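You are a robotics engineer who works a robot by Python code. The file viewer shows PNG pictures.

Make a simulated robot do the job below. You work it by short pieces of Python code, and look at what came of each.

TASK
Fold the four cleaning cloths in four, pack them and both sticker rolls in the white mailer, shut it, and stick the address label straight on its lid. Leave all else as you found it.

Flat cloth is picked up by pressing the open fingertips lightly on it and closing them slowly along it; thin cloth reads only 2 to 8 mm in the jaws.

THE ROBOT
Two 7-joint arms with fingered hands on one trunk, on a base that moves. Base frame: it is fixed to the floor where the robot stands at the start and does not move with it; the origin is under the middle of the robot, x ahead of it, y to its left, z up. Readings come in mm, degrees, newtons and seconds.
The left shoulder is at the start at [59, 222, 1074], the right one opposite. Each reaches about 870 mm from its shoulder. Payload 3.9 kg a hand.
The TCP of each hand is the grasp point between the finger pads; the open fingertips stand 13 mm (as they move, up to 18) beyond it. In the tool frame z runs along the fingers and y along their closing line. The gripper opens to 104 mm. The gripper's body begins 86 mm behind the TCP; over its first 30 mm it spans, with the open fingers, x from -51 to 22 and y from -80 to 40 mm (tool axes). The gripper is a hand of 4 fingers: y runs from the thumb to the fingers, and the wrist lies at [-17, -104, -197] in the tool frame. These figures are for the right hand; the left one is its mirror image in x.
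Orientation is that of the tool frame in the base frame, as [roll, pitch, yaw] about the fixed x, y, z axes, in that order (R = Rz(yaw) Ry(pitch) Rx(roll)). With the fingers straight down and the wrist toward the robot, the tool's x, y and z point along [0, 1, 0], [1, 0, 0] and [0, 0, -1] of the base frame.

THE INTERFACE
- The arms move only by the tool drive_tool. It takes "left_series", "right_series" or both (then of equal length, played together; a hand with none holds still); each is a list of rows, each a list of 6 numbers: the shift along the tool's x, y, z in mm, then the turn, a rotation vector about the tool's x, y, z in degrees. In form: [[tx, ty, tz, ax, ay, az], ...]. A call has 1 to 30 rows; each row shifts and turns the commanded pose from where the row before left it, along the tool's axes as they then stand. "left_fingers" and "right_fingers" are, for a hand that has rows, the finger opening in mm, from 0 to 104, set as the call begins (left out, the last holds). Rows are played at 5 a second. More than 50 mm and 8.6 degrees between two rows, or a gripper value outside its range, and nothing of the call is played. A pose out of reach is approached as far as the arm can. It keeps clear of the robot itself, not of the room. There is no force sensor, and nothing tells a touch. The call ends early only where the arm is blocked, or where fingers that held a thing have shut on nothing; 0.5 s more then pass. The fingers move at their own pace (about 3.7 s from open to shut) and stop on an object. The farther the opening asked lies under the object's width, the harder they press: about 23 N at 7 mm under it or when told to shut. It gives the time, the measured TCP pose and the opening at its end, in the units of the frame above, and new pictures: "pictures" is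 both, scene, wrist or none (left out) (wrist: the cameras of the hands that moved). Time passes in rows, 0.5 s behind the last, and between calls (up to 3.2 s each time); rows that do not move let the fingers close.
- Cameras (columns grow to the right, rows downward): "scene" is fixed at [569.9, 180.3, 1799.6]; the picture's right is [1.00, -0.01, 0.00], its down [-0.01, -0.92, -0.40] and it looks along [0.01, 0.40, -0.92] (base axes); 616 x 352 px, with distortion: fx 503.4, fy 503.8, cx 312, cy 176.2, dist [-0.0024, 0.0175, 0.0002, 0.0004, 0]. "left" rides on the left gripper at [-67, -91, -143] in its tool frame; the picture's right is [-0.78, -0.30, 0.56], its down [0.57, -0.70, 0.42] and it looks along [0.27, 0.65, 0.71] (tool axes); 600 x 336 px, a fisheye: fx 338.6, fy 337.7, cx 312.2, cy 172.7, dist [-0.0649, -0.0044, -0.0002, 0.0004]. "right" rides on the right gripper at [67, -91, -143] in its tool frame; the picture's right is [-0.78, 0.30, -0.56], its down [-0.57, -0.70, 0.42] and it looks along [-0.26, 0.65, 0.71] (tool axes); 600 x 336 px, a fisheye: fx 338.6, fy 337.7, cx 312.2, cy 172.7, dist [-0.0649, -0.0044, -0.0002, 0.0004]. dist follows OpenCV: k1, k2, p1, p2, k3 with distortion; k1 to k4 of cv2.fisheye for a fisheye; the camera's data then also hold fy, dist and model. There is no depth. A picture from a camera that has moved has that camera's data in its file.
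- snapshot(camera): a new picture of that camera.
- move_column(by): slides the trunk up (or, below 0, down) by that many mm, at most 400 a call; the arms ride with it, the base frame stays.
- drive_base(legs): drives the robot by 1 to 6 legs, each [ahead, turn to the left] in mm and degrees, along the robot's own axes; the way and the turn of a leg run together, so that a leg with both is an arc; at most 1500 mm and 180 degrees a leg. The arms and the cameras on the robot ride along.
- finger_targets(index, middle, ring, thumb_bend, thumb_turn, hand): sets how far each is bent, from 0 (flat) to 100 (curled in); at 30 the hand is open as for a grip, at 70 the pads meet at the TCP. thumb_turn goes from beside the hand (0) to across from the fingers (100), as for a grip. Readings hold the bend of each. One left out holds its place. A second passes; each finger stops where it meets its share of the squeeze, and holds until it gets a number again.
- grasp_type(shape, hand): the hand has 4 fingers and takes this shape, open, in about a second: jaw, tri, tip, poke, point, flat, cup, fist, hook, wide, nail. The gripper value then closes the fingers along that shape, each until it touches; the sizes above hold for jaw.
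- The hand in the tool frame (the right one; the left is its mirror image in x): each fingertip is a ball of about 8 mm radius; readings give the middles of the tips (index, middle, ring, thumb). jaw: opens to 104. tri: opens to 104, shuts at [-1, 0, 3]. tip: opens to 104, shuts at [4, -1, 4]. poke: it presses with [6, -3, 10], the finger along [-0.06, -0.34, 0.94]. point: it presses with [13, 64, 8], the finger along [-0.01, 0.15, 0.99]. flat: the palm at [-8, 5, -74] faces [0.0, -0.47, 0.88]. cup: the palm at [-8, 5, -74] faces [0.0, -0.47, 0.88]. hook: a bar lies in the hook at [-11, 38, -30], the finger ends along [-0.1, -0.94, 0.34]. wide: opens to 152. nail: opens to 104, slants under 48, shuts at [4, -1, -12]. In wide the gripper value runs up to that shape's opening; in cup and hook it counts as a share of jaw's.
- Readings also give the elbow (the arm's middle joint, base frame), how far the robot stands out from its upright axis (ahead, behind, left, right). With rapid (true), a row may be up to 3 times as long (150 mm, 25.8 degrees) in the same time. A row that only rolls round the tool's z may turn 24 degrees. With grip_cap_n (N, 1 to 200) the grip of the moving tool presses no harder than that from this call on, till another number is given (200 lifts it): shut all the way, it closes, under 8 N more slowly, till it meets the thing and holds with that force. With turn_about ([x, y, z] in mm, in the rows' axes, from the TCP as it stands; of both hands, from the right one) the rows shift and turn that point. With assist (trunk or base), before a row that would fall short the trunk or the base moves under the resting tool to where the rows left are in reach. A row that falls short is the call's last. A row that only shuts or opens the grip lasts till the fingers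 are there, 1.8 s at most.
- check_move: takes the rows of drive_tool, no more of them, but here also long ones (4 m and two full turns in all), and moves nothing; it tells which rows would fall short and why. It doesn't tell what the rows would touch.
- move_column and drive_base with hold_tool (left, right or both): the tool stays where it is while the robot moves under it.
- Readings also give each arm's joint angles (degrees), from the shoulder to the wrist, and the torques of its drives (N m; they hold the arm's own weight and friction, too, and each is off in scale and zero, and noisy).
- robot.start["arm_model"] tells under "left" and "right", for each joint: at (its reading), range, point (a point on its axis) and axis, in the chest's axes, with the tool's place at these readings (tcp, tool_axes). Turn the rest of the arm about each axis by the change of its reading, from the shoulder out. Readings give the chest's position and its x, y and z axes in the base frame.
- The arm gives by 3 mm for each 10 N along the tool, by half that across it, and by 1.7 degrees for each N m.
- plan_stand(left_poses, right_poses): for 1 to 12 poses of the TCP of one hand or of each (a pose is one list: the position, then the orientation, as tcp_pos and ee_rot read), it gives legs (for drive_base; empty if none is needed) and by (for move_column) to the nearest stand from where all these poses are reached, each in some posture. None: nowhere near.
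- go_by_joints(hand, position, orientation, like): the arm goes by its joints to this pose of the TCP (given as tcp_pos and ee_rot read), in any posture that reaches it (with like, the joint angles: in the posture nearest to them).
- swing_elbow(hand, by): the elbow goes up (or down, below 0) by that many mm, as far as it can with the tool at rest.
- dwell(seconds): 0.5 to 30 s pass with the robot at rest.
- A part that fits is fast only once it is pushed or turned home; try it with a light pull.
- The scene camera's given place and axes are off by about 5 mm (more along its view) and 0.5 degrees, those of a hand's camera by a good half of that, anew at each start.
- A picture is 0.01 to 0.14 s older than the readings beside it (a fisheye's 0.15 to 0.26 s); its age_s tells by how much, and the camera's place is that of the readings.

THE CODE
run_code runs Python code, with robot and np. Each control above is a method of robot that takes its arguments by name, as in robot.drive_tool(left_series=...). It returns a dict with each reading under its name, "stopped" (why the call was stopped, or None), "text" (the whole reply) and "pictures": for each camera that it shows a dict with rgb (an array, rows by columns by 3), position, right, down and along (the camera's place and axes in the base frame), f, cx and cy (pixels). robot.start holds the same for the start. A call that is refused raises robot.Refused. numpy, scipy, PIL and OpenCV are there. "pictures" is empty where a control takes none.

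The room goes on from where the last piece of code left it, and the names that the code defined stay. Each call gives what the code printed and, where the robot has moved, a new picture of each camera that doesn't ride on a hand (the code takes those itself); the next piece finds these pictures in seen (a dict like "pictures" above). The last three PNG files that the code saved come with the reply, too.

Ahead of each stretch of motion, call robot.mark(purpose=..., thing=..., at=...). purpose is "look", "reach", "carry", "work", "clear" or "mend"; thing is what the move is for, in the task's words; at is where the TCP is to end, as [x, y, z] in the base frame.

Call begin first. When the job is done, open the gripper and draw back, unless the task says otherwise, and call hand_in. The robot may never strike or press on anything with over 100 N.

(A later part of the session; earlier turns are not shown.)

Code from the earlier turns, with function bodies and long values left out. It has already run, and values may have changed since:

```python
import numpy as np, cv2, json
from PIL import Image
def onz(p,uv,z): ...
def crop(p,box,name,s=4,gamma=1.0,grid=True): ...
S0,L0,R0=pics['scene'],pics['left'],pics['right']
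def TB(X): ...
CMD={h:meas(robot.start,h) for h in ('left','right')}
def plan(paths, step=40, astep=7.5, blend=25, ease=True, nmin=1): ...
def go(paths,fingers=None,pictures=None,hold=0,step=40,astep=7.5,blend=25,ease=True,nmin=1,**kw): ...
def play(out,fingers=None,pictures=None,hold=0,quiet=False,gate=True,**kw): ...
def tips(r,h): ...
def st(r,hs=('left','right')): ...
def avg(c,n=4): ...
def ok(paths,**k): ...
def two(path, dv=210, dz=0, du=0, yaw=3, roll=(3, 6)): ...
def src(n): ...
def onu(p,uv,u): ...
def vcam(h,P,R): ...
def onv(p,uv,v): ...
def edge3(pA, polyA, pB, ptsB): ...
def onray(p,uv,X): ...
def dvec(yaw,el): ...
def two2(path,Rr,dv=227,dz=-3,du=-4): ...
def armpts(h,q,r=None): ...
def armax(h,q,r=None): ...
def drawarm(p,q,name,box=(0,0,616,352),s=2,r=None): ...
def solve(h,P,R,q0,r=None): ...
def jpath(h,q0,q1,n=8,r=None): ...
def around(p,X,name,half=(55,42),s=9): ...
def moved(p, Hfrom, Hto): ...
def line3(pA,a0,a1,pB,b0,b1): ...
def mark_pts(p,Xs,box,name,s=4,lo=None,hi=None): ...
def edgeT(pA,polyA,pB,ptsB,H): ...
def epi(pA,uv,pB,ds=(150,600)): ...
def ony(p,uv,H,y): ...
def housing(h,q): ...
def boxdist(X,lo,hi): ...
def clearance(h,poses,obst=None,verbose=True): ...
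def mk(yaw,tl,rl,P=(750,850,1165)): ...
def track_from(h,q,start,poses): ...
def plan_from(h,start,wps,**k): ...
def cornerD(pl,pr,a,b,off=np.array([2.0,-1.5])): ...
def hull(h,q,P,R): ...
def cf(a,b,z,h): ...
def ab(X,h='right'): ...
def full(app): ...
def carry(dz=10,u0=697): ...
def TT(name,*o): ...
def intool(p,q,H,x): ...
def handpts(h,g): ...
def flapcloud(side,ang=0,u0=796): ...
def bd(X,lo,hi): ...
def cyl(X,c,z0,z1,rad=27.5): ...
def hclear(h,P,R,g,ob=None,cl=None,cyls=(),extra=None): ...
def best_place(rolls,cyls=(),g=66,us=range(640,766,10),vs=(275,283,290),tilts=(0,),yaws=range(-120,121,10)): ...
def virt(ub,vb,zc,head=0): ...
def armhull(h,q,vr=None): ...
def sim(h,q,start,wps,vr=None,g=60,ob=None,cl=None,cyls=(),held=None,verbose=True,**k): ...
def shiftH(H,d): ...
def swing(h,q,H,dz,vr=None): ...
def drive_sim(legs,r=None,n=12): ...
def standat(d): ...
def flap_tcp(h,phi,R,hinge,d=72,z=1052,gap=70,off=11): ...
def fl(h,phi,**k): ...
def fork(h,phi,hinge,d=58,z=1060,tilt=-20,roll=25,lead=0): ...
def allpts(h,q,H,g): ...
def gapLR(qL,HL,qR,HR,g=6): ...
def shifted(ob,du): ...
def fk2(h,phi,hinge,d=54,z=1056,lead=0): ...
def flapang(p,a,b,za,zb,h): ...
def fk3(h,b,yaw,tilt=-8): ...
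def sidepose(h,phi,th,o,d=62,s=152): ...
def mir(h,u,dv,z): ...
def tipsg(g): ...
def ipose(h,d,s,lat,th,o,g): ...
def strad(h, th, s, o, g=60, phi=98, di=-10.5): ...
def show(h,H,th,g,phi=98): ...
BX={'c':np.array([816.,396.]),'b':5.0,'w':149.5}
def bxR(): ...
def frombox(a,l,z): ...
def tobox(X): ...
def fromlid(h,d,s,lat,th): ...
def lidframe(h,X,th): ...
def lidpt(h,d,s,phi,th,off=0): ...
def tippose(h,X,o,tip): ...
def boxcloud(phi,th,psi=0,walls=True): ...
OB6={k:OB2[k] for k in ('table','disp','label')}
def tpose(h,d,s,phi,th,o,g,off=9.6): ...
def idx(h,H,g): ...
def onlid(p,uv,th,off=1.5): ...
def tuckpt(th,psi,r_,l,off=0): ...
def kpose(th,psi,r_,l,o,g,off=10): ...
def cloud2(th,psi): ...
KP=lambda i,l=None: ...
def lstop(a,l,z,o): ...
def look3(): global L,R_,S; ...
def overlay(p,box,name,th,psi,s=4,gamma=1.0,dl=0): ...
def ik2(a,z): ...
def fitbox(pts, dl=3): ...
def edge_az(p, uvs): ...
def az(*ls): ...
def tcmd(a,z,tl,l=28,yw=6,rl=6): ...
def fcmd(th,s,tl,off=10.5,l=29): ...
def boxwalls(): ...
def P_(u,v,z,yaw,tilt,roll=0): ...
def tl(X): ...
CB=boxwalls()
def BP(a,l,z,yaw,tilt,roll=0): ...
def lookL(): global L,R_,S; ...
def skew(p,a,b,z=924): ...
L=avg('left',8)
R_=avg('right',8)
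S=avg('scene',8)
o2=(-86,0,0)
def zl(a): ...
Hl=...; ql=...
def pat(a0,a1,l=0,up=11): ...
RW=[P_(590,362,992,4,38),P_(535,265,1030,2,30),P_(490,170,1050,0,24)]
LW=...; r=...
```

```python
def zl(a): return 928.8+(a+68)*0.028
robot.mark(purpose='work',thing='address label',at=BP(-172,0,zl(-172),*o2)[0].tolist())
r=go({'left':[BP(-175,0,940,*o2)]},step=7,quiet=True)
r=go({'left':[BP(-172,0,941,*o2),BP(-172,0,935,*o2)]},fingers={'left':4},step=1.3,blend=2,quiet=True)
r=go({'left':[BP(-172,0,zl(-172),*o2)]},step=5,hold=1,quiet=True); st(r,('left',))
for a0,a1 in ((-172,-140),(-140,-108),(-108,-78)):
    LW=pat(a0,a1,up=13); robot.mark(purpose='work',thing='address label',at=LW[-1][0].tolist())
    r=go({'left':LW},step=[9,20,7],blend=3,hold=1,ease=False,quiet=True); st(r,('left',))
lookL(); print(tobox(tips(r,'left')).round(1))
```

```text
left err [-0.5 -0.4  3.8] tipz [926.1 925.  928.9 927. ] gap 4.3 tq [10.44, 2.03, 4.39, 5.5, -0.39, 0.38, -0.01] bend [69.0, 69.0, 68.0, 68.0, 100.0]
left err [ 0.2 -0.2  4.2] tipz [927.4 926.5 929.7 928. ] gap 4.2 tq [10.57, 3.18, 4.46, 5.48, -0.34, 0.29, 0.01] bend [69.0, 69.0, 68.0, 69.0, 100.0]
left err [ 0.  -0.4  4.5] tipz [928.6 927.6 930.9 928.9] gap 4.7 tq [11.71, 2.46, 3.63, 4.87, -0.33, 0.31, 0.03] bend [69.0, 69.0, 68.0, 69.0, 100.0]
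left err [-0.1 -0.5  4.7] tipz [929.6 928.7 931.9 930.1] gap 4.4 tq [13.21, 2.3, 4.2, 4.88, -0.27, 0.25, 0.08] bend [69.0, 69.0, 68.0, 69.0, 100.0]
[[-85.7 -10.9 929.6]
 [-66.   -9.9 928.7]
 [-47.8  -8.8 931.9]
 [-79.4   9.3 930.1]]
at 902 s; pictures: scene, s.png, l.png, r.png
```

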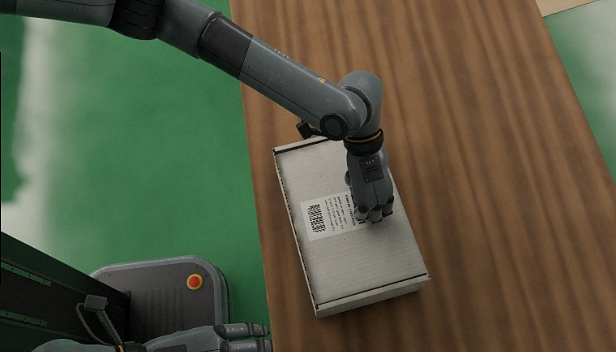

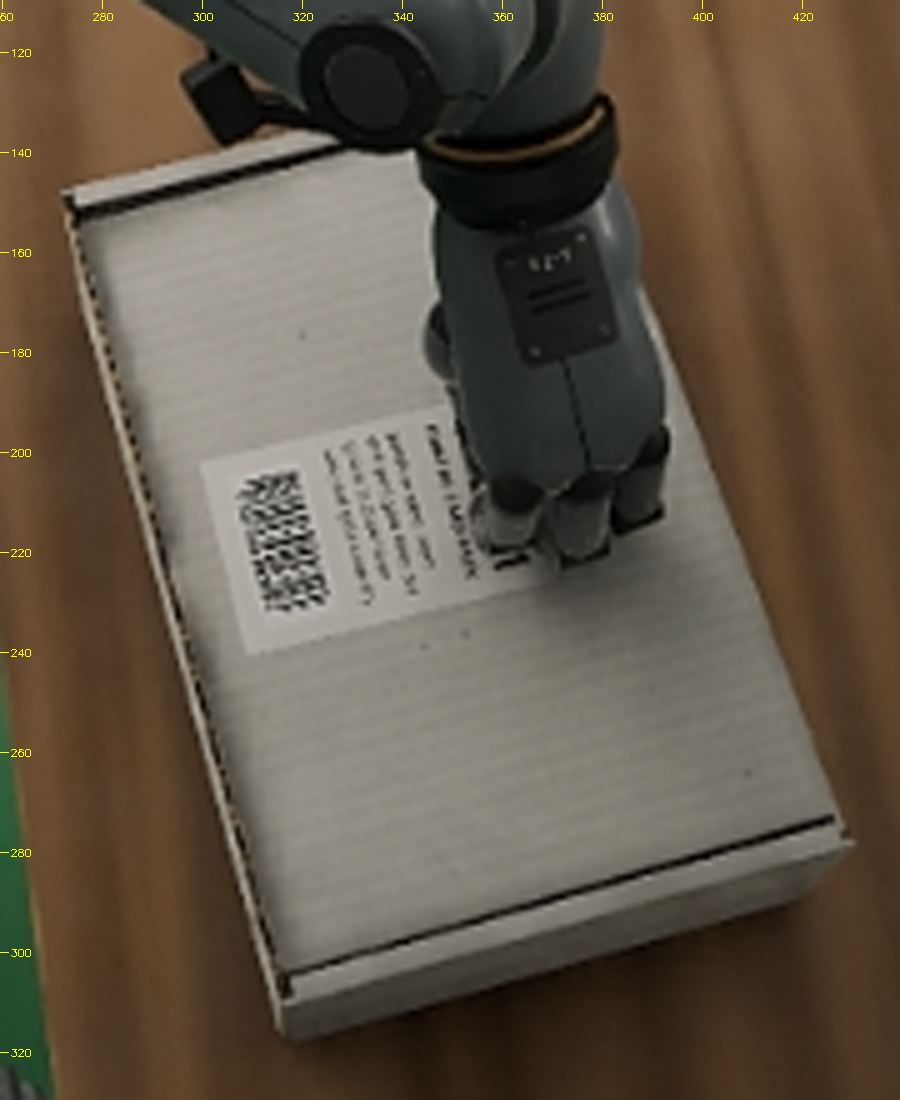

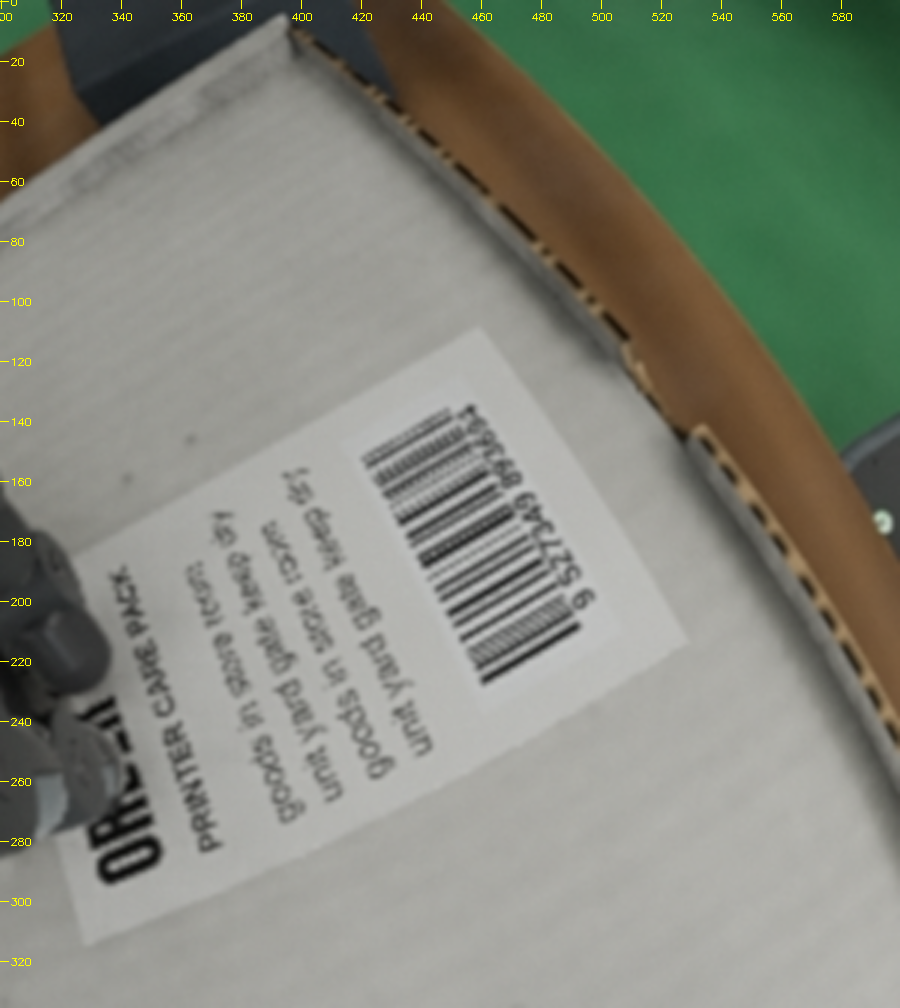

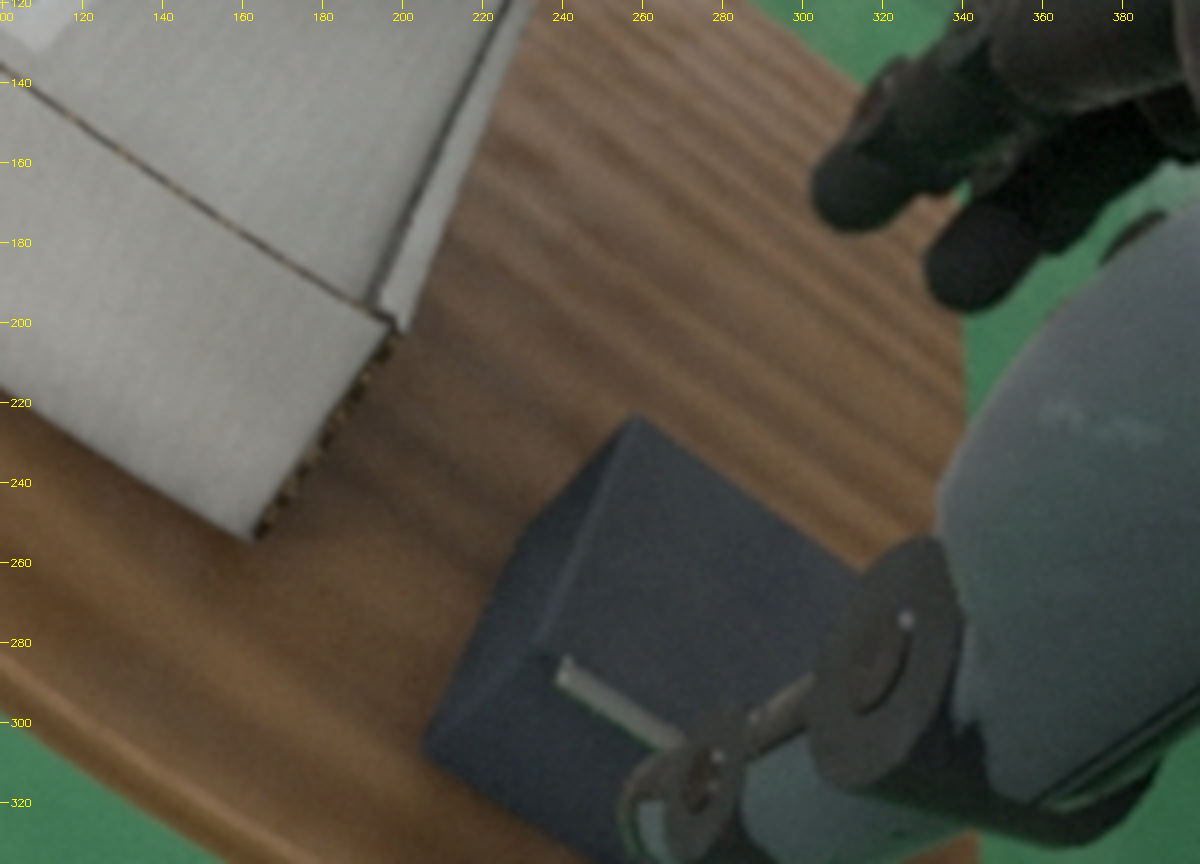

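```python
LW=[BP(-78,0,958,*o2),BP(-120,80,1020,-62,10,-3),P_(540,590,1060,-25,22,-5)]
sim('left',r['left_joint angles'],CMD['left'],LW,g=60,ob=OB6,cl=CB)
print(ok({'left':LW}))
robot.mark(purpose='clear',thing='address label',at=LW[-1][0].tolist())
out=plan({'left':LW},step=[14,36,40],astep=7,blend=18)
r=play({'left':out['left'][:2]},quiet=True)
r=play({'left':out['left'][2:]},fingers={'left':80},hold=2); st(r)
S=avg('scene',10); L=avg('left',5); R_=avg('right',5)
crop(S,(260,110,440,330),'s.png',s=5); crop(L,(0,0,600,336),'l.png',s=2); crop(R_,(0,0,600,336),'r.png',s=2)
```

```text
left 15 rows; err 0.0 q [-40.  49.  -5. 138.  40. -25.   2.] elbow [  67.  781. 1262.] |J6|min 25.0 {'box': (4, 0, 9)}
ok
left uvz [ 540.7  590.5 1060.7] err [0.7 0.5 0.7] aerr [-0.3  0.  -0.2] gap 82.0 q [-40.  51.  -5. 138.  39. -24.   3.]
t 905.8
left err [0.7 0.5 0.7] tipz [1076.3 1073.9 1075.7 1040.1] gap 82.0 tq [1.59, 4.76, 5.16, 7.33, -0.8, 0.96, 0.07] bend [39.0, 39.0, 40.0, 38.0, 99.0]
right err [ 2.2  0.1 -0.9] tipz [1064.6 1065.2 1068.  1025.8] gap 81.1 tq [-1.29, 1.86, 2.2, 8.38, -1.03, 0.37, -0.03] bend [39.0, 39.0, 39.0, 39.0, 99.0]
at 906 s; pictures: scene, s.png, l.png, r.png
```

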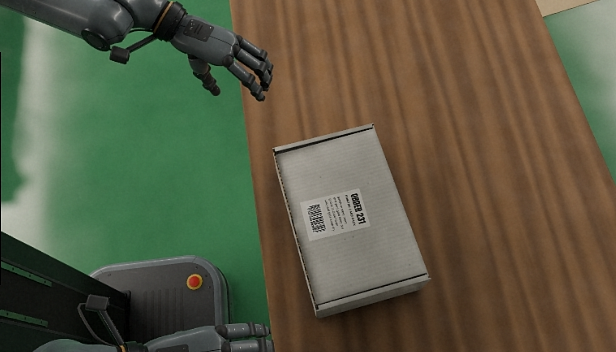

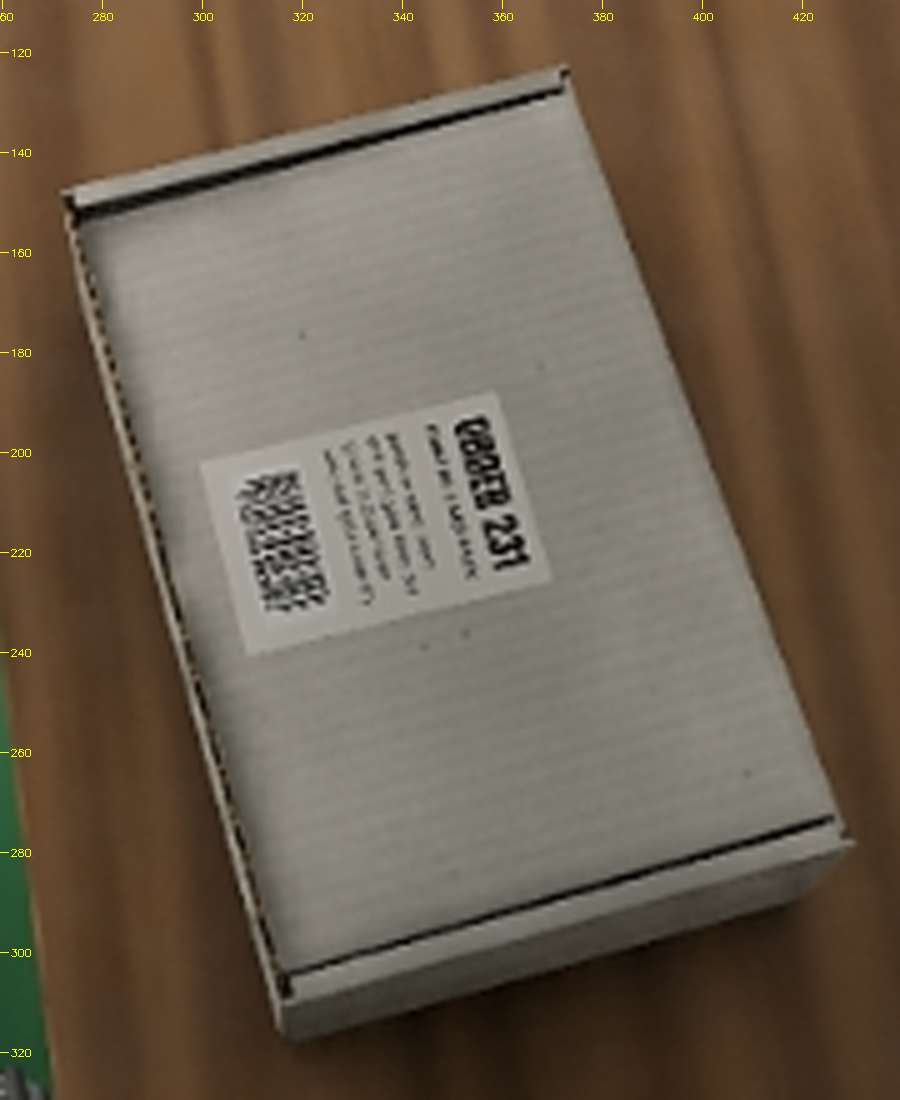

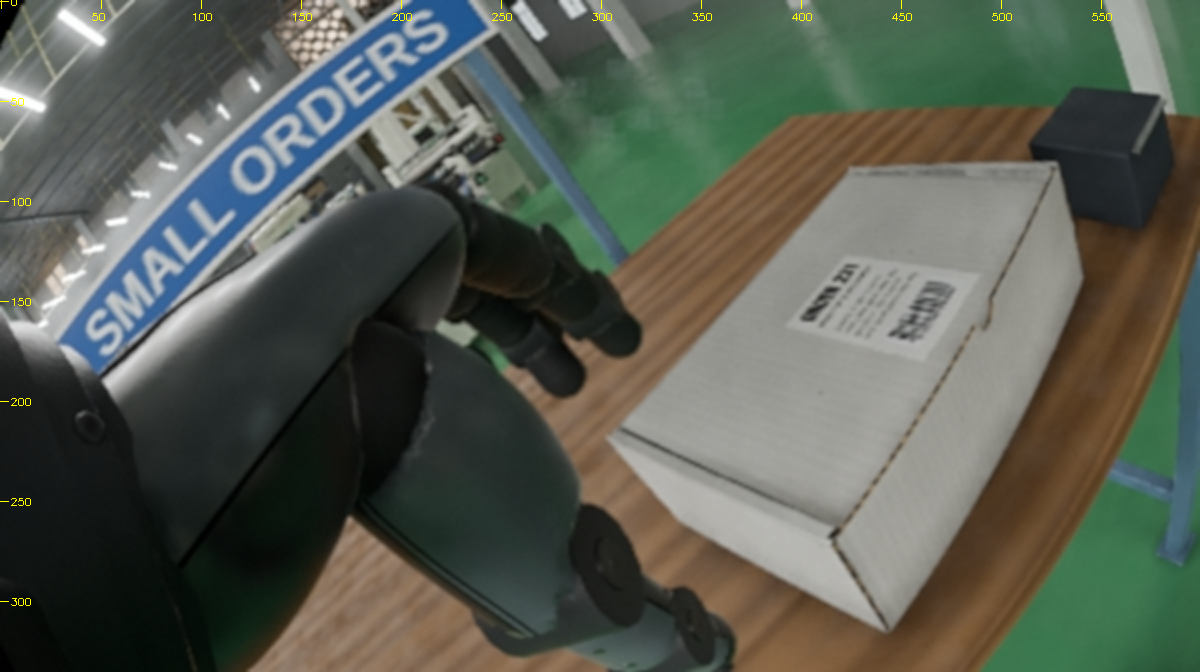

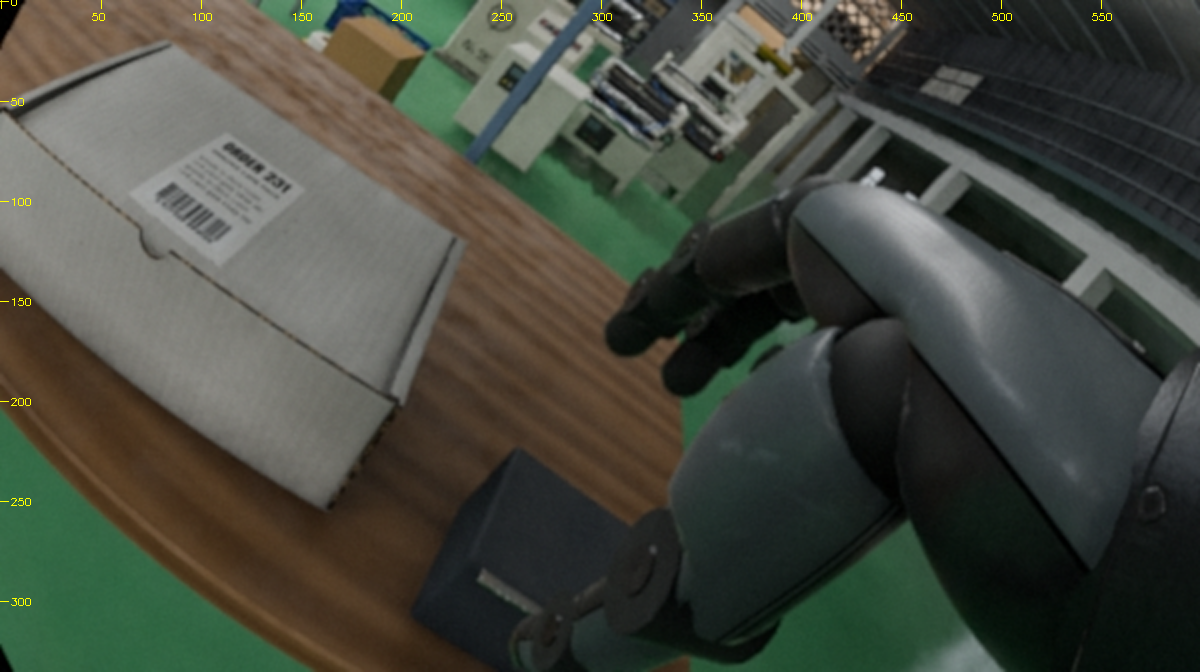

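```python
c1,b1=fitbox([((-202.5,159.5),(272,147.3)),((-202.5,-159.5),(315.3,309.7)),((2.5,-159.5),(430,277.8)),((2.5,159.5),(372.5,122.7))],dl=0); BX['c'],BX['b']=c1,b1
C=tobox(TB(onz(S,[(299.2,201.7),(358.8,187.8),(369.8,225.5),(308.6,240.3)],[921,924,924,921][0]))); print(C.round(1))
for i in range(4):
    d=C[(i+1)%4]-C[i]; print(round((np.degrees(np.arctan2(d[1],d[0]))+45)%90-45,1),round(np.hypot(*d[:2]),1))
print('dispenser corner now',TB(onz(R_,[(258,224.5)],892)).round(),'start',TB(onz(R0,[(180,84)],892)).round())
im=np.hstack([S0['rgb'],S['rgb']]); Image.fromarray(im).save('cmp.png')
```

```text
fit [803.2 406.1] 6.01 [[-0.1, 0.1], [-1.0, -0.3], [1.0, -0.4], [0.1, 0.6]]
[[-179.9   38.5  921. ]
 [ -64.4   35.9  921. ]
 [ -67.3  -40.4  921. ]
 [-182.4  -37.9  921. ]]
-1.3 115.5
-2.2 76.3
-1.2 115.1
-1.9 76.4
dispenser corner now [[685. 139. 892.]] start [[695. 145. 892.]]
at 906 s; pictures: cmp.png
```

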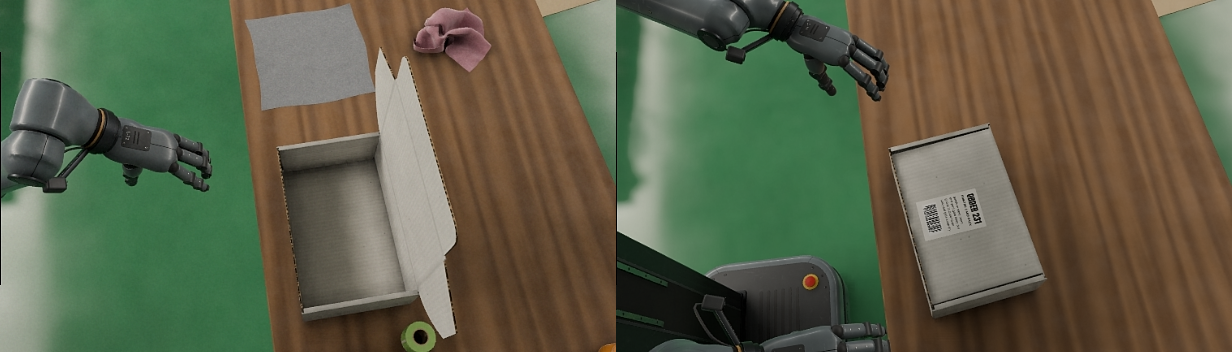

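Request:
hand_in()

```text
Handed in.
```

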